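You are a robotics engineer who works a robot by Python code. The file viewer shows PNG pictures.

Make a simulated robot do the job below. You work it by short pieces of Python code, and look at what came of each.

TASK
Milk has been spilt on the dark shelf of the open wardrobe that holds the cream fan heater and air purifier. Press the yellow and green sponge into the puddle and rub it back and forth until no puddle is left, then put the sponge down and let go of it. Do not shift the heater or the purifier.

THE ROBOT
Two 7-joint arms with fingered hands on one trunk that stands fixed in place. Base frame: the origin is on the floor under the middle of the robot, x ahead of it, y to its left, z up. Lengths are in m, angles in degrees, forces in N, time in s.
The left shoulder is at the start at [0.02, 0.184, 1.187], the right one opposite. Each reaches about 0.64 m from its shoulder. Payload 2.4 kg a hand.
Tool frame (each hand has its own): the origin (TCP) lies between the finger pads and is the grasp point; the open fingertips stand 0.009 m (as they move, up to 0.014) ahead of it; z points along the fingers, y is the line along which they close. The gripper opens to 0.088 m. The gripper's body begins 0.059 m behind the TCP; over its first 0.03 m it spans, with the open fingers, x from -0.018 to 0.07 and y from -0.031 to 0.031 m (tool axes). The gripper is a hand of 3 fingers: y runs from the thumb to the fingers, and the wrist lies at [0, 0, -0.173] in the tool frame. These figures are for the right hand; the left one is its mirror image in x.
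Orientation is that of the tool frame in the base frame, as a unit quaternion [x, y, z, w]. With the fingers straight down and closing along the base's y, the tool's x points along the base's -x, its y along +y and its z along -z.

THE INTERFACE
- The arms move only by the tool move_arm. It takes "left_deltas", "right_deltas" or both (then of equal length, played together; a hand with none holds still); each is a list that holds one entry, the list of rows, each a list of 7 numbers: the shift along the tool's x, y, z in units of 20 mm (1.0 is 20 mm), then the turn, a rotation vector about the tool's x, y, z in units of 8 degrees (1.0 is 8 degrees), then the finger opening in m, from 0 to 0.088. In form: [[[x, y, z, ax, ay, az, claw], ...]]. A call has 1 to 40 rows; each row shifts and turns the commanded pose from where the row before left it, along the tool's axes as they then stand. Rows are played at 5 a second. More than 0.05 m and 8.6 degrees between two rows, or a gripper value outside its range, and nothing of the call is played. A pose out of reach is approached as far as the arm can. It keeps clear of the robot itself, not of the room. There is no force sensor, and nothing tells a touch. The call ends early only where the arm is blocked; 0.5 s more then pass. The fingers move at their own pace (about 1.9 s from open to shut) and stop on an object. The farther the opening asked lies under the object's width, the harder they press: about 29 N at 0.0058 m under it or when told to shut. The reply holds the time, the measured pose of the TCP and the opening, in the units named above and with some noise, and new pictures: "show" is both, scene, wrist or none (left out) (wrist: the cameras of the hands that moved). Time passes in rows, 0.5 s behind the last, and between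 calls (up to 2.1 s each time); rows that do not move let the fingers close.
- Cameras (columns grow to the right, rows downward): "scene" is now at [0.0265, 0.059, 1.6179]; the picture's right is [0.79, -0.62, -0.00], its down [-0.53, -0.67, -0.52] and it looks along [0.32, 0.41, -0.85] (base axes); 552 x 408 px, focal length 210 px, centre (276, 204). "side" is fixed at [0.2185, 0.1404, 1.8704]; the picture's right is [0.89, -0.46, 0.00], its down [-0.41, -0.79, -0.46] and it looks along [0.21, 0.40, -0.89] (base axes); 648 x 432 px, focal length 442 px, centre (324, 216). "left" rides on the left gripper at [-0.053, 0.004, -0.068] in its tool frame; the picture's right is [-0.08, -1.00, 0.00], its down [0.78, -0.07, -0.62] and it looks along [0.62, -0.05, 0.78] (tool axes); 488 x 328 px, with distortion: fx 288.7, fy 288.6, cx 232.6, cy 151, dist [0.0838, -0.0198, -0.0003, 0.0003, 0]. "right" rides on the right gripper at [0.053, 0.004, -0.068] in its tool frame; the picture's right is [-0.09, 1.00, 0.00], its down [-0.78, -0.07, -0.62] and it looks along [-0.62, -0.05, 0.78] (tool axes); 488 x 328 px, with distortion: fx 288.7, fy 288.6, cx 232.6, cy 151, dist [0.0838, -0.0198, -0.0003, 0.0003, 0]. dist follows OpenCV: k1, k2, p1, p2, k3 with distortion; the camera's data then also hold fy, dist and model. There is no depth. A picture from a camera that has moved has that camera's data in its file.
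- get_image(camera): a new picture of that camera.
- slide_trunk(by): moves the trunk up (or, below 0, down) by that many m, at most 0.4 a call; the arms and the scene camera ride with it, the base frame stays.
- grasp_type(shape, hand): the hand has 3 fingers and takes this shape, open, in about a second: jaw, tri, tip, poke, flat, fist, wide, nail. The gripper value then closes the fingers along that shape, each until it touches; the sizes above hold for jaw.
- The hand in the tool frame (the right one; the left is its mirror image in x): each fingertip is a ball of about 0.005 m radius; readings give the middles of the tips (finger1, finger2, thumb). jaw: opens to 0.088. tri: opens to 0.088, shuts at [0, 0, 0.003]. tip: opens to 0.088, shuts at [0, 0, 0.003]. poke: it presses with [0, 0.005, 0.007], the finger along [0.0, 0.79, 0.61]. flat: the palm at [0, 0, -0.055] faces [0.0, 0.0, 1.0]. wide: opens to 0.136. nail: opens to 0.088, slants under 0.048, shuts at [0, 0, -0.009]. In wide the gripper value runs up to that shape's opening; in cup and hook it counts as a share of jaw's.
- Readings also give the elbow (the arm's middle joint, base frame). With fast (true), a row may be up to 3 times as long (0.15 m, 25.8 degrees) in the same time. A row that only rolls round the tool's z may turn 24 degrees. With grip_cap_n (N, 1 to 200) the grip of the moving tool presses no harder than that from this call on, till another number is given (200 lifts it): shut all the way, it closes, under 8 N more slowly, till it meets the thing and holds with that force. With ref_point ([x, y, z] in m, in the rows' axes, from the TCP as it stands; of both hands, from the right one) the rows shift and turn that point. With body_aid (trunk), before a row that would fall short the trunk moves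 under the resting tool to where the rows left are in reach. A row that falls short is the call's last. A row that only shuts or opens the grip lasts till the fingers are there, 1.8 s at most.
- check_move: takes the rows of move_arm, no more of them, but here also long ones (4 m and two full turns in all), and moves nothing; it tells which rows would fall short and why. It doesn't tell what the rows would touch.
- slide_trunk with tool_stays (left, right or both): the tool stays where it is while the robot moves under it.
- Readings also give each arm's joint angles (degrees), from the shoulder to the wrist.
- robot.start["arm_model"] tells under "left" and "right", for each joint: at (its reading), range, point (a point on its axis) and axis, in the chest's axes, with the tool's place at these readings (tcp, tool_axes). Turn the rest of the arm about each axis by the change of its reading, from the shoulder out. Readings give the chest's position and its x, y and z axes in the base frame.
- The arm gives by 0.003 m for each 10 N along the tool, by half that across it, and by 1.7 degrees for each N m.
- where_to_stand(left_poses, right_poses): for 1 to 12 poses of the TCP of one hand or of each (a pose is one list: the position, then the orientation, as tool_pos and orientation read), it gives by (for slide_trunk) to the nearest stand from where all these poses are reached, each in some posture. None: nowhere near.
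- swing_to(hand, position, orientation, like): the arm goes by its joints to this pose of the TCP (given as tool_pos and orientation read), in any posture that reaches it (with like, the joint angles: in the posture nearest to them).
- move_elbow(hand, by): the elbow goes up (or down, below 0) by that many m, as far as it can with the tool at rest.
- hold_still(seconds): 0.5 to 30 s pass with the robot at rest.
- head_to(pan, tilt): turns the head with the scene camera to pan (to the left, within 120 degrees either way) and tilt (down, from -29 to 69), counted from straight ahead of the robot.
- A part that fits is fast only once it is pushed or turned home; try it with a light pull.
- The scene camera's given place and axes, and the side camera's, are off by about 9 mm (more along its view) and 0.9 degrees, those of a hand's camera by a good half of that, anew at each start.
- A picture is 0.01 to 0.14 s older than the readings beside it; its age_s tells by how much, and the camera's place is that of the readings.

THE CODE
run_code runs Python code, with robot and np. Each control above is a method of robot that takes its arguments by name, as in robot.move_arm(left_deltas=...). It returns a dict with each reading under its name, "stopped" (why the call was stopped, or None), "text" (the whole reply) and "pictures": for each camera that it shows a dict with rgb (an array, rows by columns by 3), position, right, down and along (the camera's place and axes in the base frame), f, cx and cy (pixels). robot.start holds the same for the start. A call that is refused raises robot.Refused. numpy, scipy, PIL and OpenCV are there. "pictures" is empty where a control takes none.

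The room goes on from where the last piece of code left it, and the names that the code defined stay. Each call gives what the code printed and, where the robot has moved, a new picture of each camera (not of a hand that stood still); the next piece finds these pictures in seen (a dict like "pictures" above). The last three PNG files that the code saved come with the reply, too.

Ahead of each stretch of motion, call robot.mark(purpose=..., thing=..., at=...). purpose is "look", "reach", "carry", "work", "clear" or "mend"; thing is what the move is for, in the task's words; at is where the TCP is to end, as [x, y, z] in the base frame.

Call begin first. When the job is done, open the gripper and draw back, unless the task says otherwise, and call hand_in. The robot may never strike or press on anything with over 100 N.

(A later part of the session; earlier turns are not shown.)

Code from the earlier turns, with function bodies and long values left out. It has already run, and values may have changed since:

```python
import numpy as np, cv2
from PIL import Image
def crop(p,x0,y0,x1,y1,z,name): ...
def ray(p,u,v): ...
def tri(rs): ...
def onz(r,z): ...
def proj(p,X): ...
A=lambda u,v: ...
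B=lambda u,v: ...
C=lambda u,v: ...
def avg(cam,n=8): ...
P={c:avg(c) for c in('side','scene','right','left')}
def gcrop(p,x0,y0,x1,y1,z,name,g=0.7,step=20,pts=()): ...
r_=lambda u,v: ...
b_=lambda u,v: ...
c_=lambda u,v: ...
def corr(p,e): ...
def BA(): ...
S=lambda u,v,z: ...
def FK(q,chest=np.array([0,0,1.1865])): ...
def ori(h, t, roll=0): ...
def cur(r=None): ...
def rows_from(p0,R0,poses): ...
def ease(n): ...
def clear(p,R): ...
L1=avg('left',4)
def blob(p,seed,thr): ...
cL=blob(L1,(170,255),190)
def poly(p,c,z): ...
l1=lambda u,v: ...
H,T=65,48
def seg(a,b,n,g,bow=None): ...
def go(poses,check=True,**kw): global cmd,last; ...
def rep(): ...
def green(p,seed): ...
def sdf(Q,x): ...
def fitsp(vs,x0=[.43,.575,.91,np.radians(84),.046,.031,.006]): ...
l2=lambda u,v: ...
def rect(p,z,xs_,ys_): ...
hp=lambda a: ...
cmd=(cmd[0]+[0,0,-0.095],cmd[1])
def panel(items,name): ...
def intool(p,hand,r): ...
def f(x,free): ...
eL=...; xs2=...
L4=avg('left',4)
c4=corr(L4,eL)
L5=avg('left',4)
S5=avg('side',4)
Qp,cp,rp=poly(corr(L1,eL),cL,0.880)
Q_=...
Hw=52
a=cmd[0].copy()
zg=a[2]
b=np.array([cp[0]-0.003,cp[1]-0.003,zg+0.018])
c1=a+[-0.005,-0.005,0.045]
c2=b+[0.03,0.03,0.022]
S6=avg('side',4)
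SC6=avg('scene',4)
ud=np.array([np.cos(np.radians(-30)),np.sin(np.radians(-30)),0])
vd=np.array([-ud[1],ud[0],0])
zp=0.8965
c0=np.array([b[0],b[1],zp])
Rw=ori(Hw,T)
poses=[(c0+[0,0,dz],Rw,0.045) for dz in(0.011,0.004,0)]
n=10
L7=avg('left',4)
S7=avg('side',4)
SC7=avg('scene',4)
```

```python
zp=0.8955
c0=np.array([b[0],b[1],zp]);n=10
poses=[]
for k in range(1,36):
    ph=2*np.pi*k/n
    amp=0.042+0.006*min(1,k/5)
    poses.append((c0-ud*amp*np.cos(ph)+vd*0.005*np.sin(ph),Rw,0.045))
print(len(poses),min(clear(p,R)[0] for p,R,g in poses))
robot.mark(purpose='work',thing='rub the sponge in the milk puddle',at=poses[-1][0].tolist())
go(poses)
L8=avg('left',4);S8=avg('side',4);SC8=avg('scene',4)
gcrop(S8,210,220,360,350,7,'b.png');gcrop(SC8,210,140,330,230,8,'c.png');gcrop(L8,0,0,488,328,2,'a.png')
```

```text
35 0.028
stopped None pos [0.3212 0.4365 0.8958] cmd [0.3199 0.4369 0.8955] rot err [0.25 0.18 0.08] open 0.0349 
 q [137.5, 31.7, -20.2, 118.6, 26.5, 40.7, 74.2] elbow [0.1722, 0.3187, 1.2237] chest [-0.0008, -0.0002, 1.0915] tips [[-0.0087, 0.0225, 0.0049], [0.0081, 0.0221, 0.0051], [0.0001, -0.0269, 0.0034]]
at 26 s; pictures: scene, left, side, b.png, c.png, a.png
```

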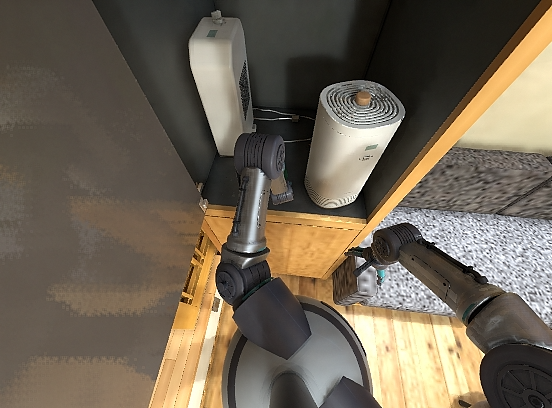

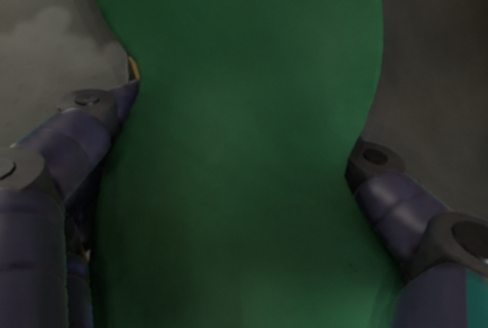

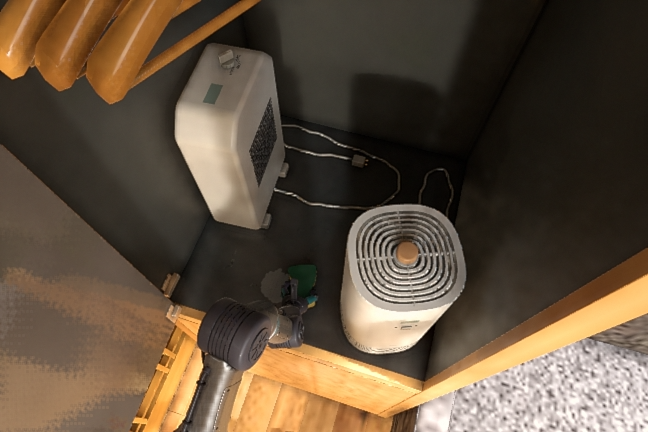

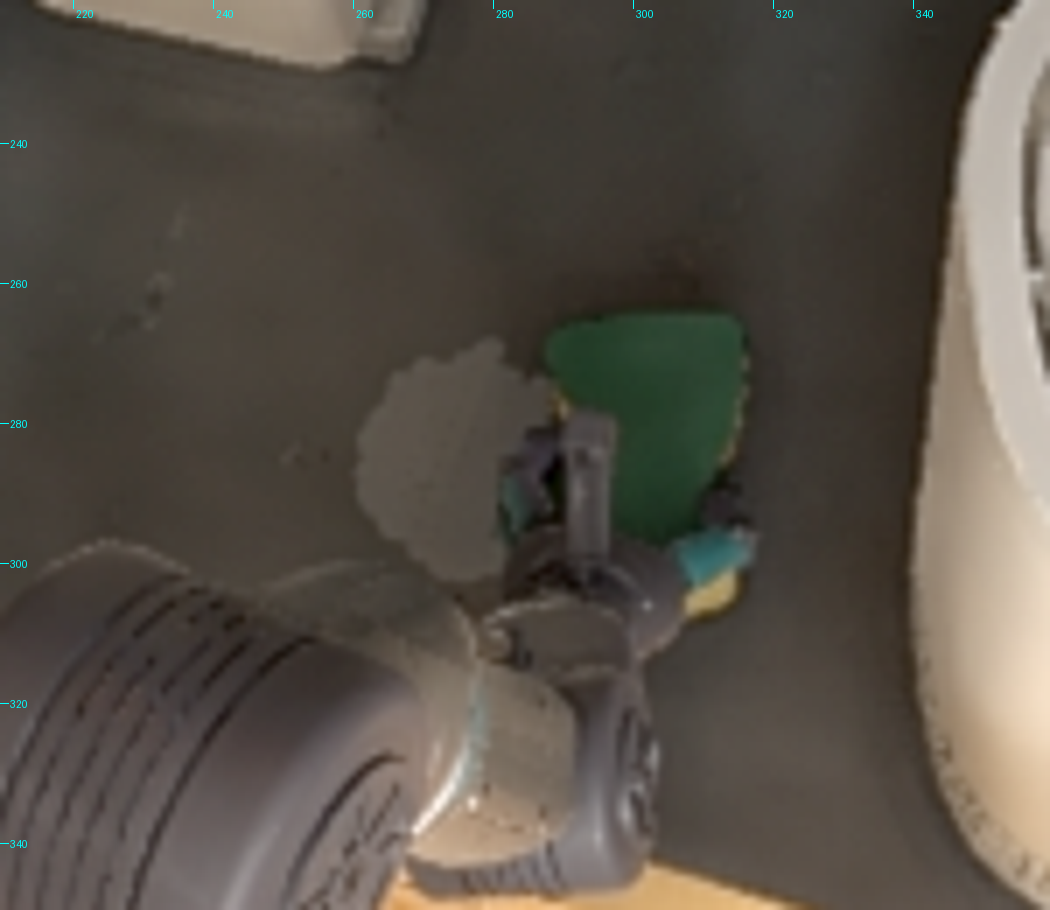

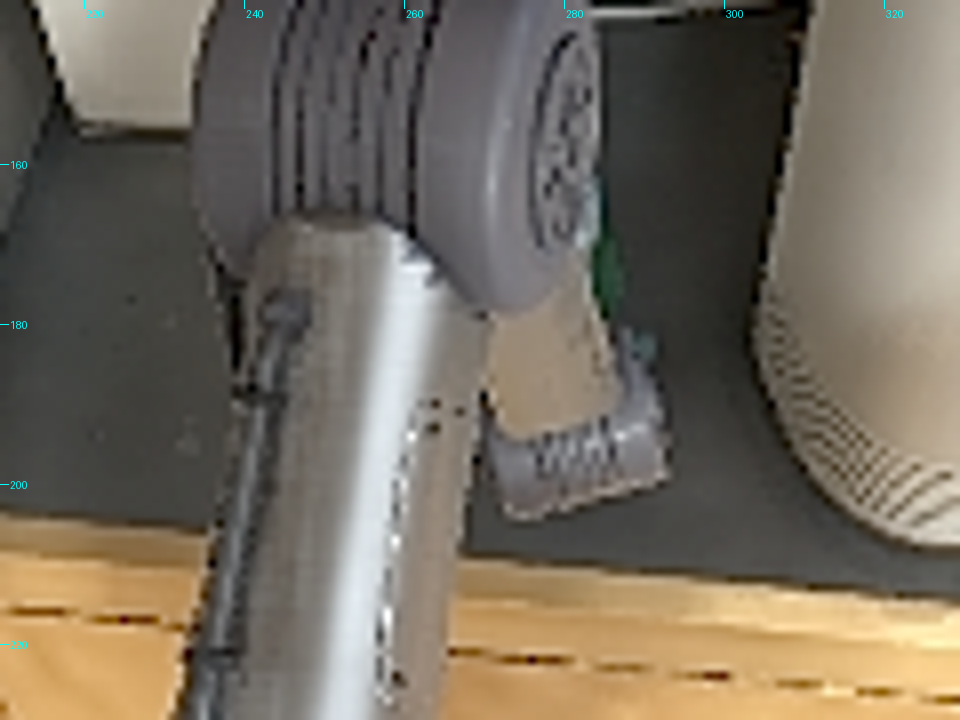

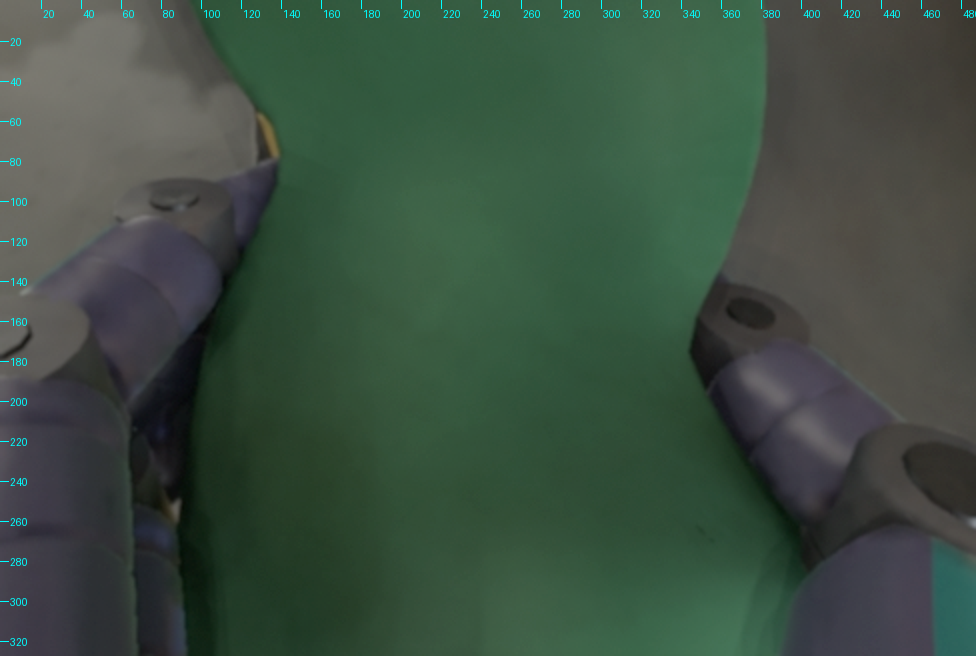

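```python
def lv(p):
    g=p['rgb'].astype(float).mean(2)
    return dict(filmL=g[278:292,265:277].mean().round(1),filmR=g[278:295,283:296].mean().round(1),bgL=g[275:290,250:258].mean().round(1),bgT=g[255:262,262:280].mean().round(1),bgR=g[280:295,322:330].mean().round(1))
for n_,p in(('start',P['side']),('S7',S7),('S8',S8)):print(n_,lv(p))
last=robot.hold_still(seconds=3)
S9=avg('side',6);print('S9',lv(S9),last['clock'])
def stretch(ps,name,box=(240,245,330,320),lo=30,hi=110,z=6):
    x0,y0,x1,y1=box
    a=np.hstack([np.clip((p['rgb'][y0:y1,x0:x1].astype(float)-lo)/(hi-lo),0,1) for p in ps])
    Image.fromarray((a*255).astype(np.uint8)).resize((a.shape[1]*z,a.shape[0]*z),Image.BICUBIC).save(name)
stretch([S7,S8,S9],'a.png',z=5)
```

```text
start {'filmL': np.float64(172.9), 'filmR': np.float64(174.6), 'bgL': np.float64(40.5), 'bgT': np.float64(38.2), 'bgR': np.float64(35.1)}
S7 {'filmL': np.float64(34.7), 'filmR': np.float64(70.3), 'bgL': np.float64(35.5), 'bgT': np.float64(29.4), 'bgR': np.float64(33.7)}
S8 {'filmL': np.float64(48.8), 'filmR': np.float64(30.9), 'bgL': np.float64(34.2), 'bgT': np.float64(33.3), 'bgR': np.float64(28.5)}
S9 {'filmL': np.float64(43.3), 'filmR': np.float64(30.7), 'bgL': np.float64(34.1), 'bgT': np.float64(33.3), 'bgR': np.float64(28.5)} 29.2
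at 29 s; pictures: scene, side, a.png
```

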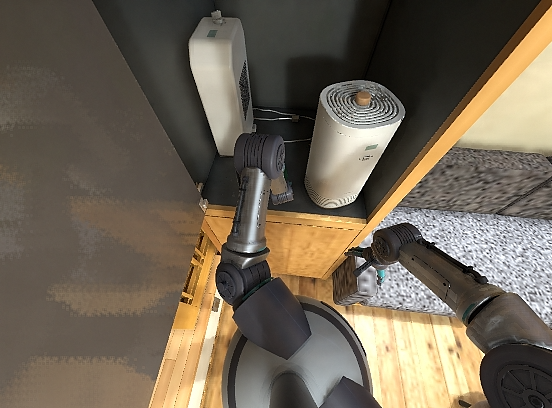

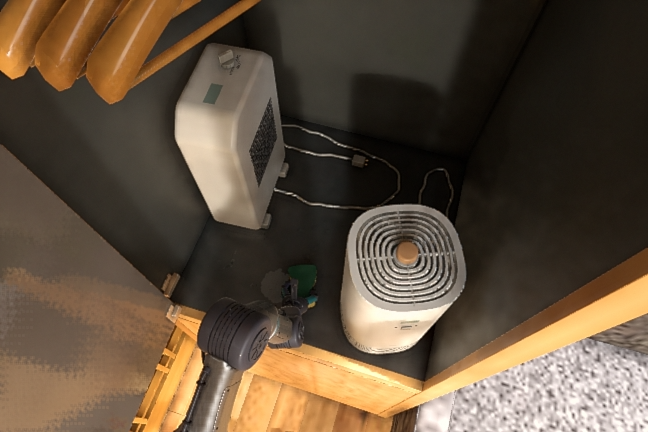

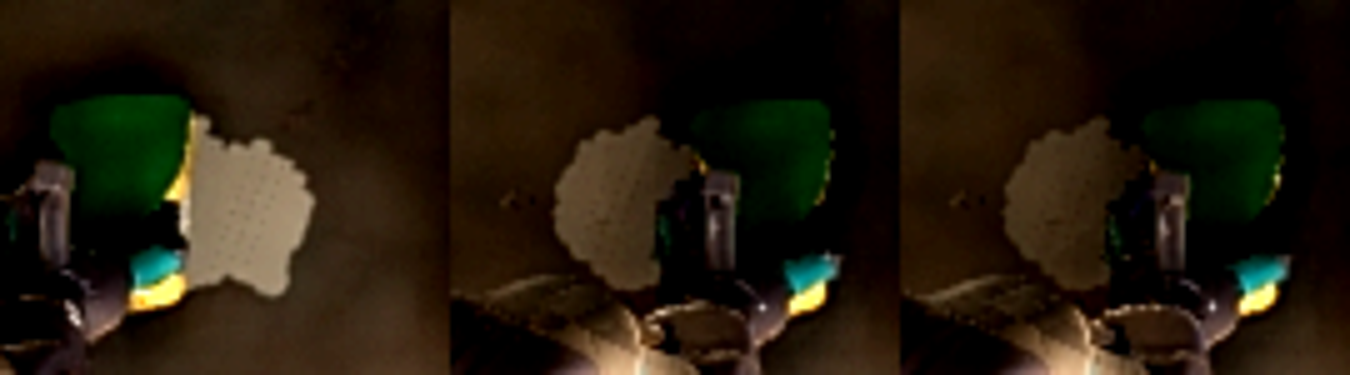

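```python
a=cmd[0].copy();Hp=61
pd_=np.array([0.416,0.558,0.8985]);b2=pd_+[0,0,0.014]
c1=a+[-0.005,0.01,0.05];c2=b2+[-0.04,-0.015,0.025]
poses=[]
for u in ease(11):
    p=(1-u)**3*a+3*u*(1-u)**2*c1+3*u*u*(1-u)*c2+u**3*b2
    poses.append((p,ori(Hw+(Hp-Hw)*u,T),0.045))
print([clear(p,R) for p,R,g in poses][::2])
robot.mark(purpose='carry',thing='yellow and green sponge back to its place on the shelf',at=pd_.tolist())
go(poses)
L10=avg('left',4);S10=avg('side',6);SC10=avg('scene',6)
gcrop(S10,200,170,380,350,6,'b.png');gcrop(SC10,200,120,330,230,8,'c.png')
```

```text
[(np.float64(0.029), np.float64(0.134)), (np.float64(0.033), np.float64(0.119)), (np.float64(0.038), np.float64(0.089)), (np.float64(0.032), np.float64(0.064)), (np.float64(0.019), np.float64(0.063)), (np.float64(0.012), np.float64(0.068))]
stopped None pos [0.4171 0.5577 0.912 ] cmd [0.416  0.558  0.9125] rot err [ 0.09  0.21 -0.31] open 0.0349 
 q [100.4, 17.5, -51.3, 57.0, 59.8, -14.7, 84.8] elbow [0.2421, 0.2737, 1.1155] chest [-0.0006, -0.0002, 1.0915] tips [[-0.0087, 0.0225, 0.0049], [0.0081, 0.0221, 0.0051], [0.0001, -0.0269, 0.0034]]
at 32 s; pictures: scene, left, side, b.png, c.png
```

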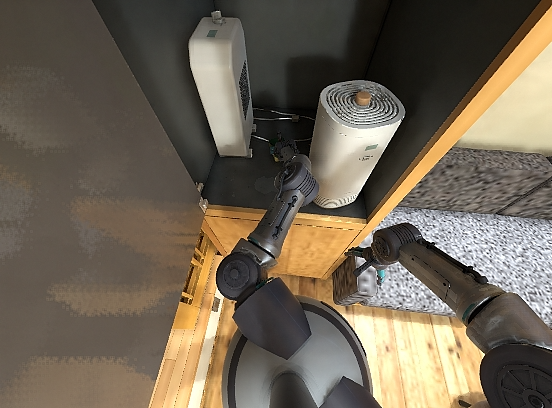

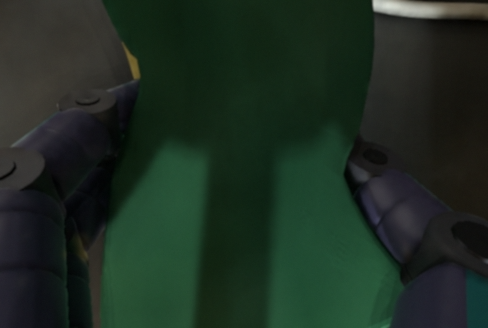

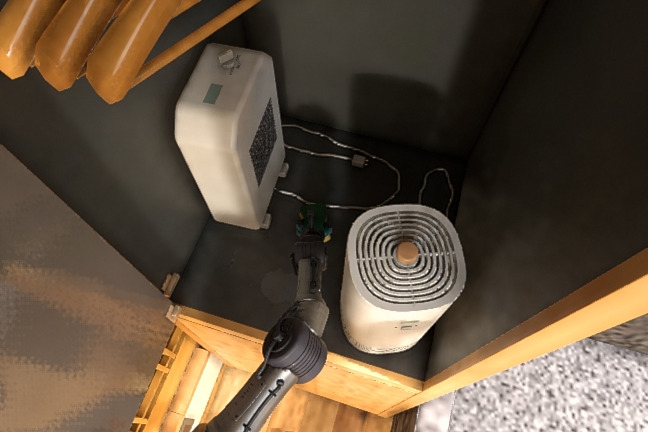

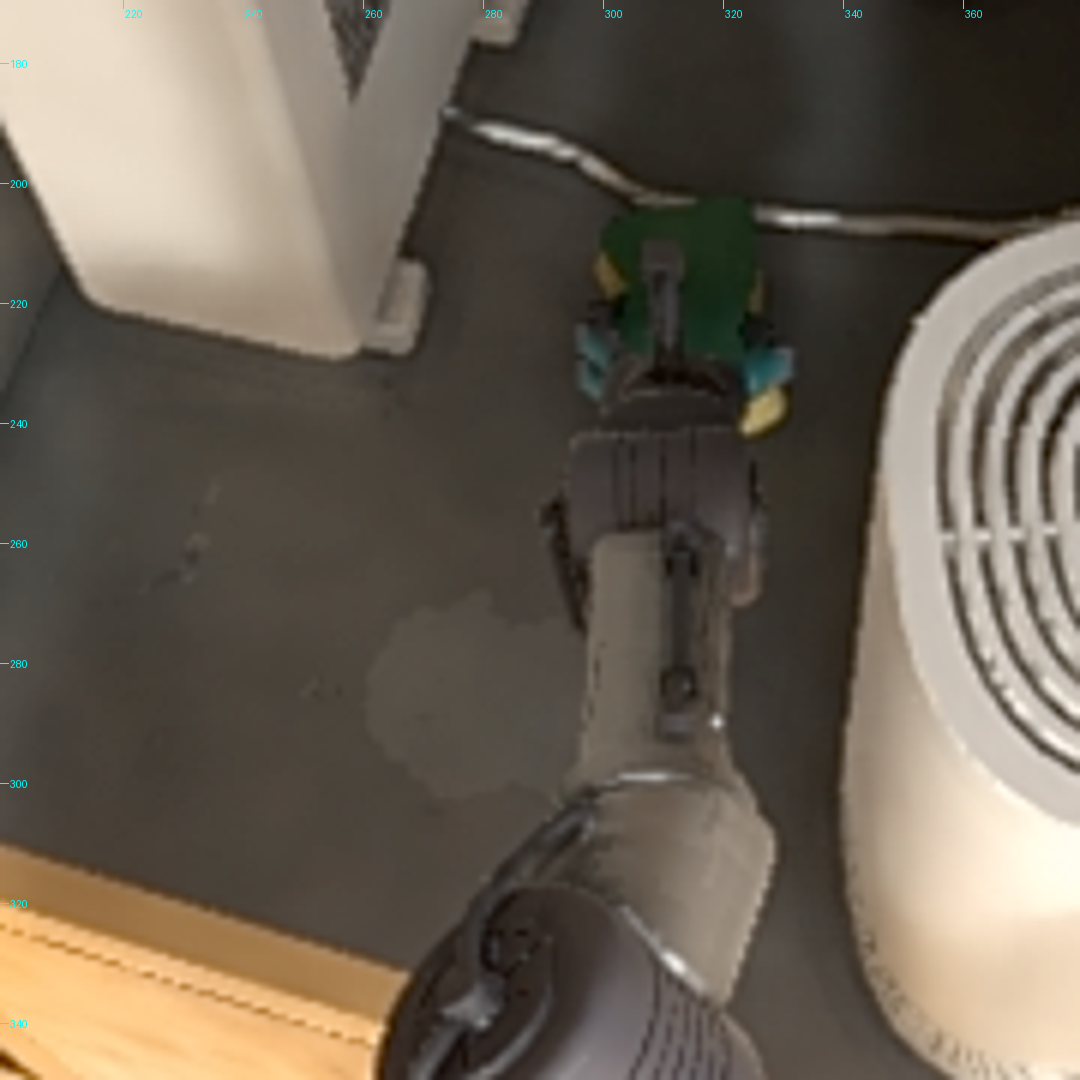

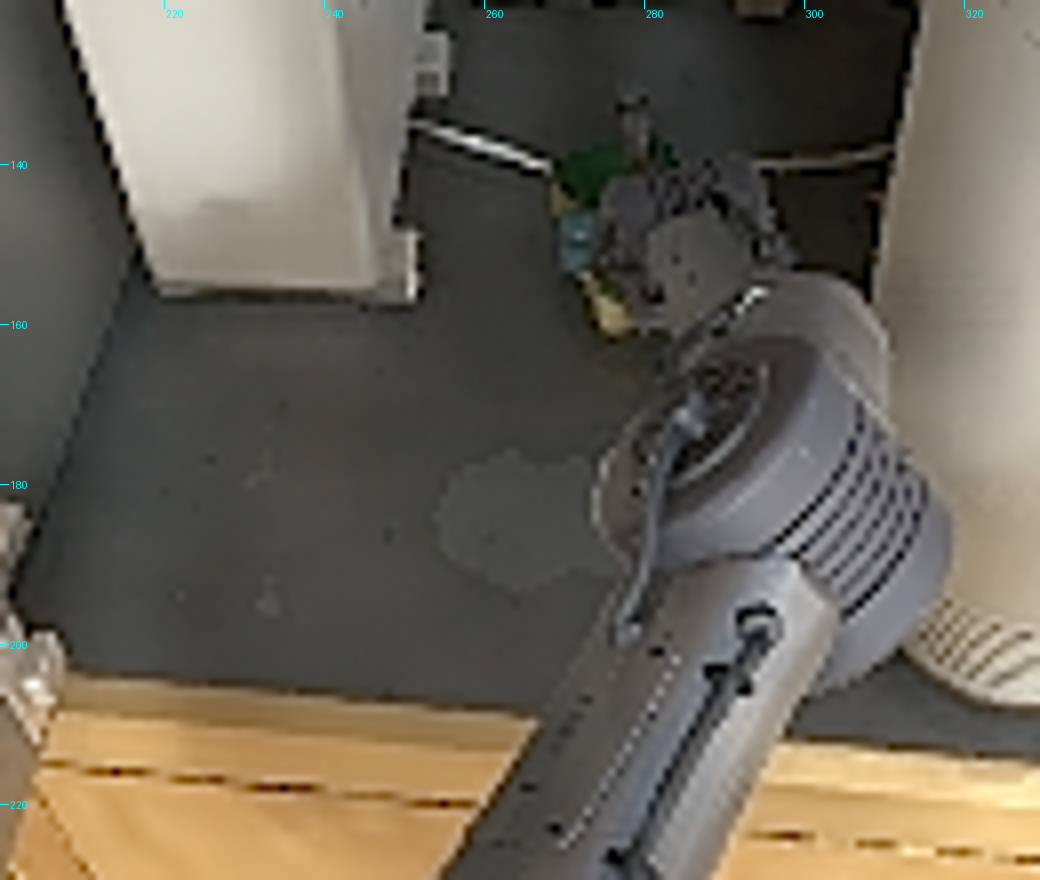

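```python
pd_=np.array([0.416,0.558,0.8975])
go(seg(cmd,(pd_,cmd[1]),3,0.045),show='none') if False else go(seg(cmd,(pd_,cmd[1]),3,0.045))
robot.mark(purpose='clear',thing='let go of the yellow and green sponge',at=pd_.tolist())
go([(cmd[0],cmd[1],0.088)],check=False)
```

```text
stopped None pos [0.4169 0.5589 0.8987] cmd [0.416  0.558  0.8975] rot err [ 0.13  0.05 -0.19] open 0.0349 
 q [98.2, 18.2, -50.0, 55.6, 60.2, -13.3, 85.1] elbow [0.2373, 0.2767, 1.1051] chest [-0.0006, -0.0003, 1.0915] tips [[-0.0087, 0.0225, 0.0049], [0.0081, 0.0221, 0.0051], [0.0001, -0.0269, 0.0034]]
stopped None pos [0.4168 0.5589 0.8984] cmd [0.416  0.558  0.8975] rot err [ 0.13  0.05 -0.19] open 0.0878 
 q [98.1, 18.2, -50.0, 55.6, 60.2, -13.3, 85.0] elbow [0.2373, 0.2767, 1.1051] chest [-0.0006, -0.0002, 1.0914] tips [[-0.0084, 0.0509, 0.0028], [0.0081, 0.0502, 0.0033], [0.0004, -0.0499, 0.0028]]
at 34 s; pictures: scene, left, side
```

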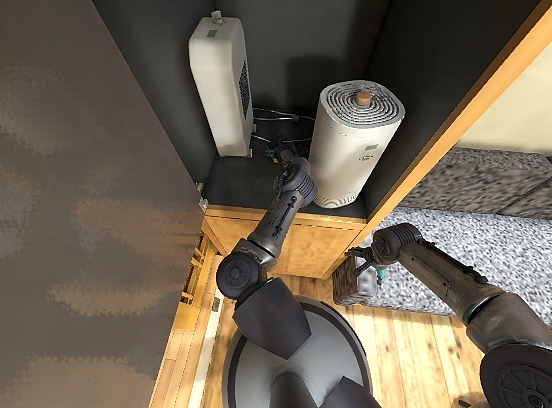

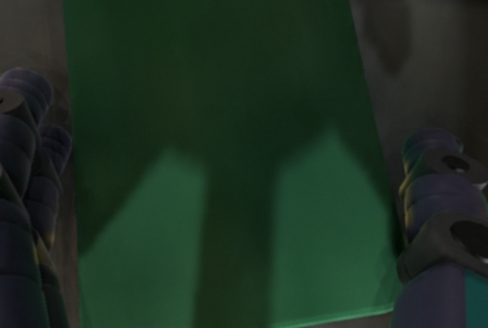

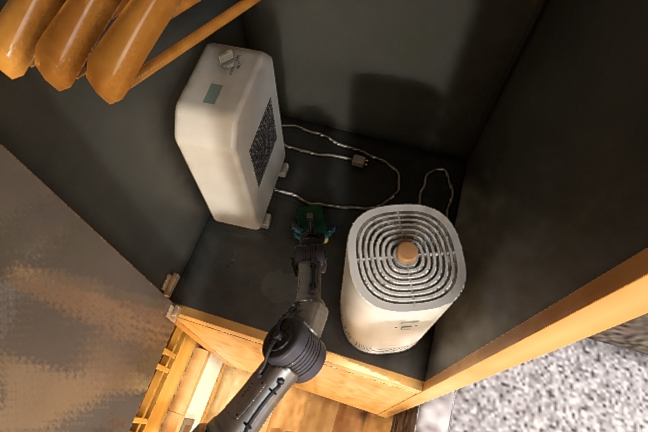

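```python
a=cmd[0].copy();e_=np.array([0.31,0.475,0.995])
c1=a+[-0.003,-0.003,0.075];c2=e_+[0.04,0.04,-0.005]
poses=[]
for u in ease(10):
    p=(1-u)**3*a+3*u*(1-u)**2*c1+3*u*u*(1-u)*c2+u**3*e_
    poses.append((p,ori(Hp+(56-Hp)*u*u,T-6*u*u),0.088))
print([(p.round(3).tolist(),clear(p,R)) for p,R,g in poses])
robot.mark(purpose='clear',thing='draw the hand back from the sponge',at=e_.tolist())
go(poses)
L11=avg('left',4);S11=avg('side',8);SC11=avg('scene',6)
gcrop(L11,0,0,488,328,2,'a.png');gcrop(S11,150,30,490,380,3,'b.png')
for n_,(x0,y0,x1,y1) in dict(heater_top=(185,45,270,120),heater_grille=(245,95,280,190),purifier=(350,205,465,310)).items():
    A_=P['side']['rgb'][y0:y1,x0:x1].astype(np.float32).mean(2);B_=S11['rgb'][y0:y1,x0:x1].astype(np.float32).mean(2)
    print(n_,cv2.phaseCorrelate(A_,B_,cv2.createHanningWindow(A_.shape[::-1],cv2.CV_32F)))
```

```text
[([0.415, 0.557, 0.911], (np.float64(0.012), np.float64(0.068))), ([0.411, 0.554, 0.928], (np.float64(0.013), np.float64(0.067))), ([0.403, 0.549, 0.945], (np.float64(0.015), np.float64(0.066))), ([0.392, 0.541, 0.96], (np.float64(0.02), np.float64(0.063))), ([0.377, 0.53, 0.972], (np.float64(0.028), np.float64(0.061))), ([0.36, 0.518, 0.982], (np.float64(0.037), np.float64(0.063))), ([0.344, 0.505, 0.988], (np.float64(0.047), np.float64(0.071))), ([0.33, 0.493, 0.992], (np.float64(0.053), np.float64(0.083))), ([0.318, 0.483, 0.994], (np.float64(0.054), np.float64(0.094))), ([0.31, 0.475, 0.995], (np.float64(0.056), np.float64(0.103)))]
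stopped None pos [0.3116 0.4762 0.9952] cmd [0.31  0.475 0.995] rot err [0.29 0.19 0.  ] open 0.0873 
 q [151.4, 14.2, -40.1, 112.2, 47.8, 4.9, 58.4] elbow [0.1456, 0.2609, 1.2799] chest [-0.0006, -0.0002, 1.0914] tips [[-0.0086, 0.0485, 0.0036], [0.0081, 0.0502, 0.0033], [-0.0002, -0.0503, 0.0031]]
heater_top ((0.1761053617463162, 0.5586870824894419), 0.9145616594243933)
heater_grille ((0.11127737562022588, 0.2971963041760546), 0.8420854202575154)
purifier ((0.005807114444174033, 0.23558319521684012), 0.8499870697657267)
at 36 s; pictures: scene, left, side, a.png, b.png
```

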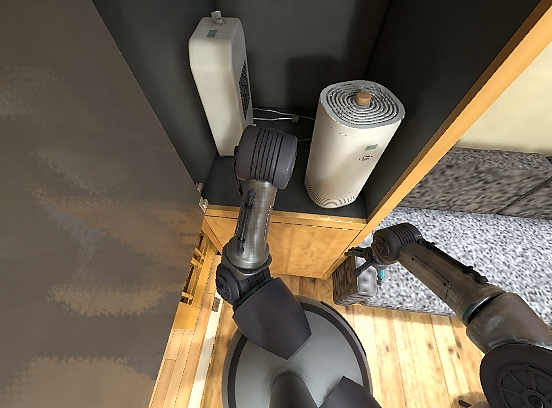

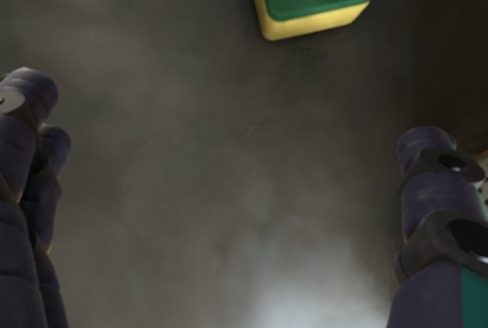

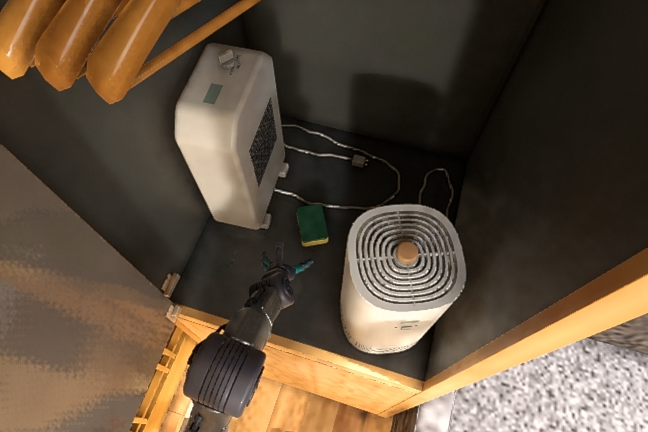

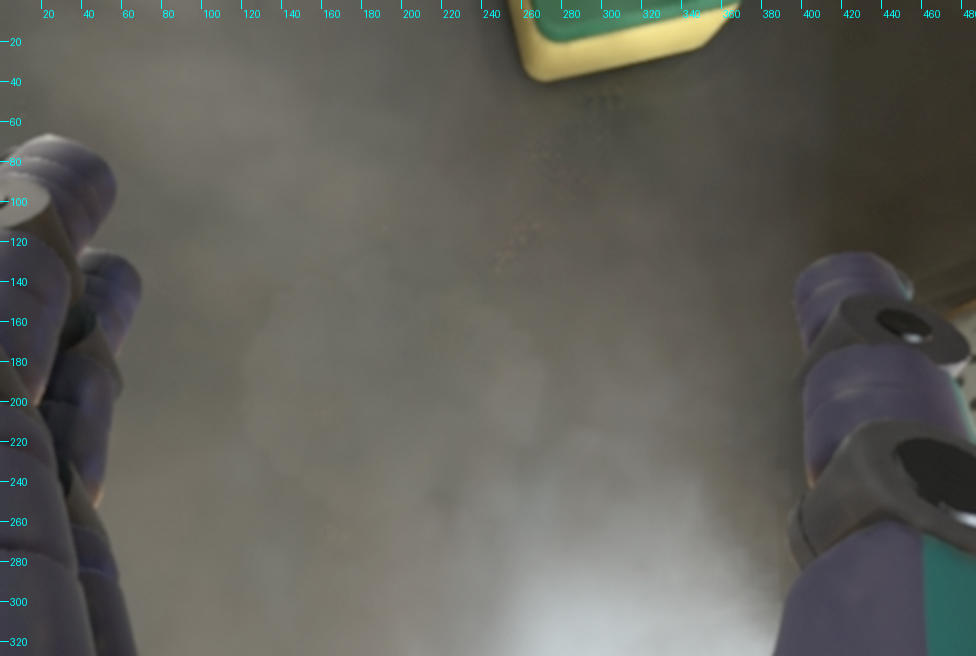

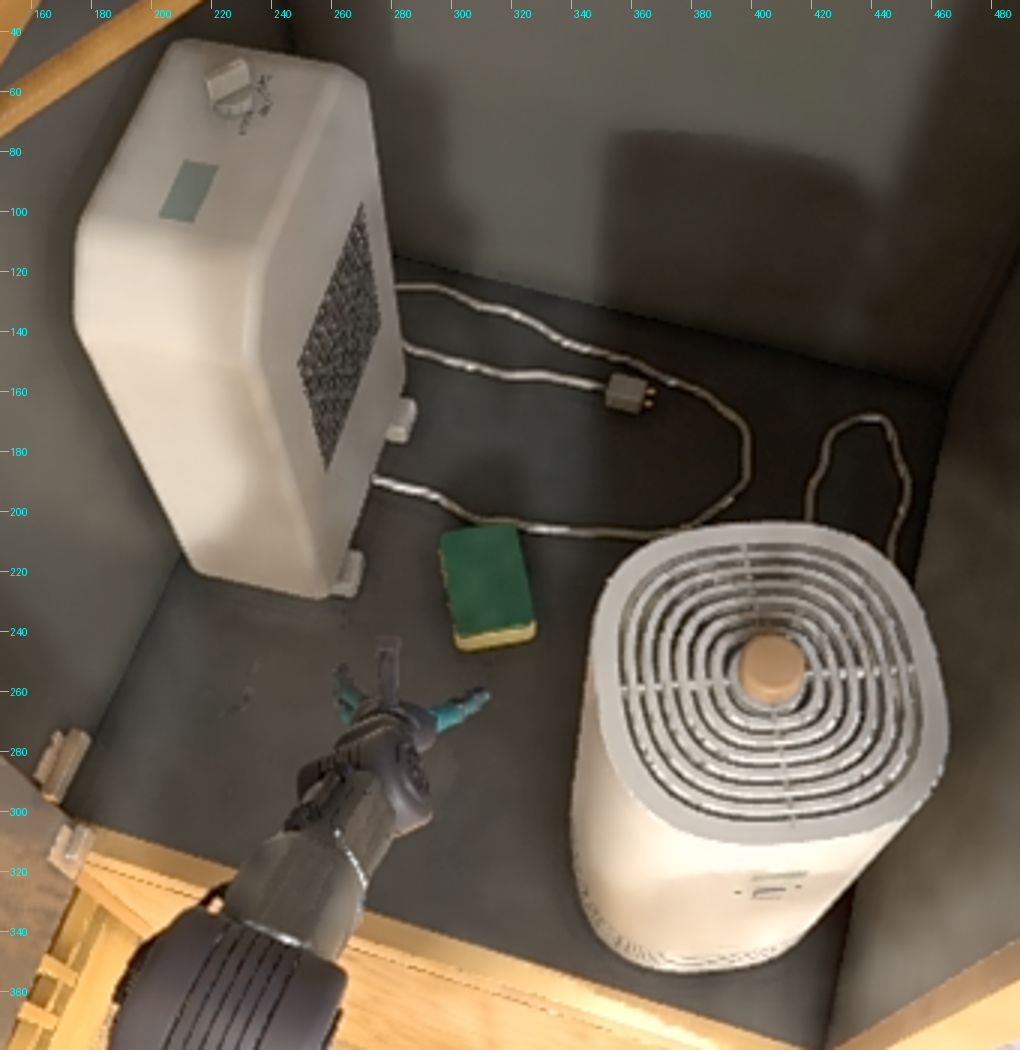

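Request:
hand_in()

```text
Handed in.
```

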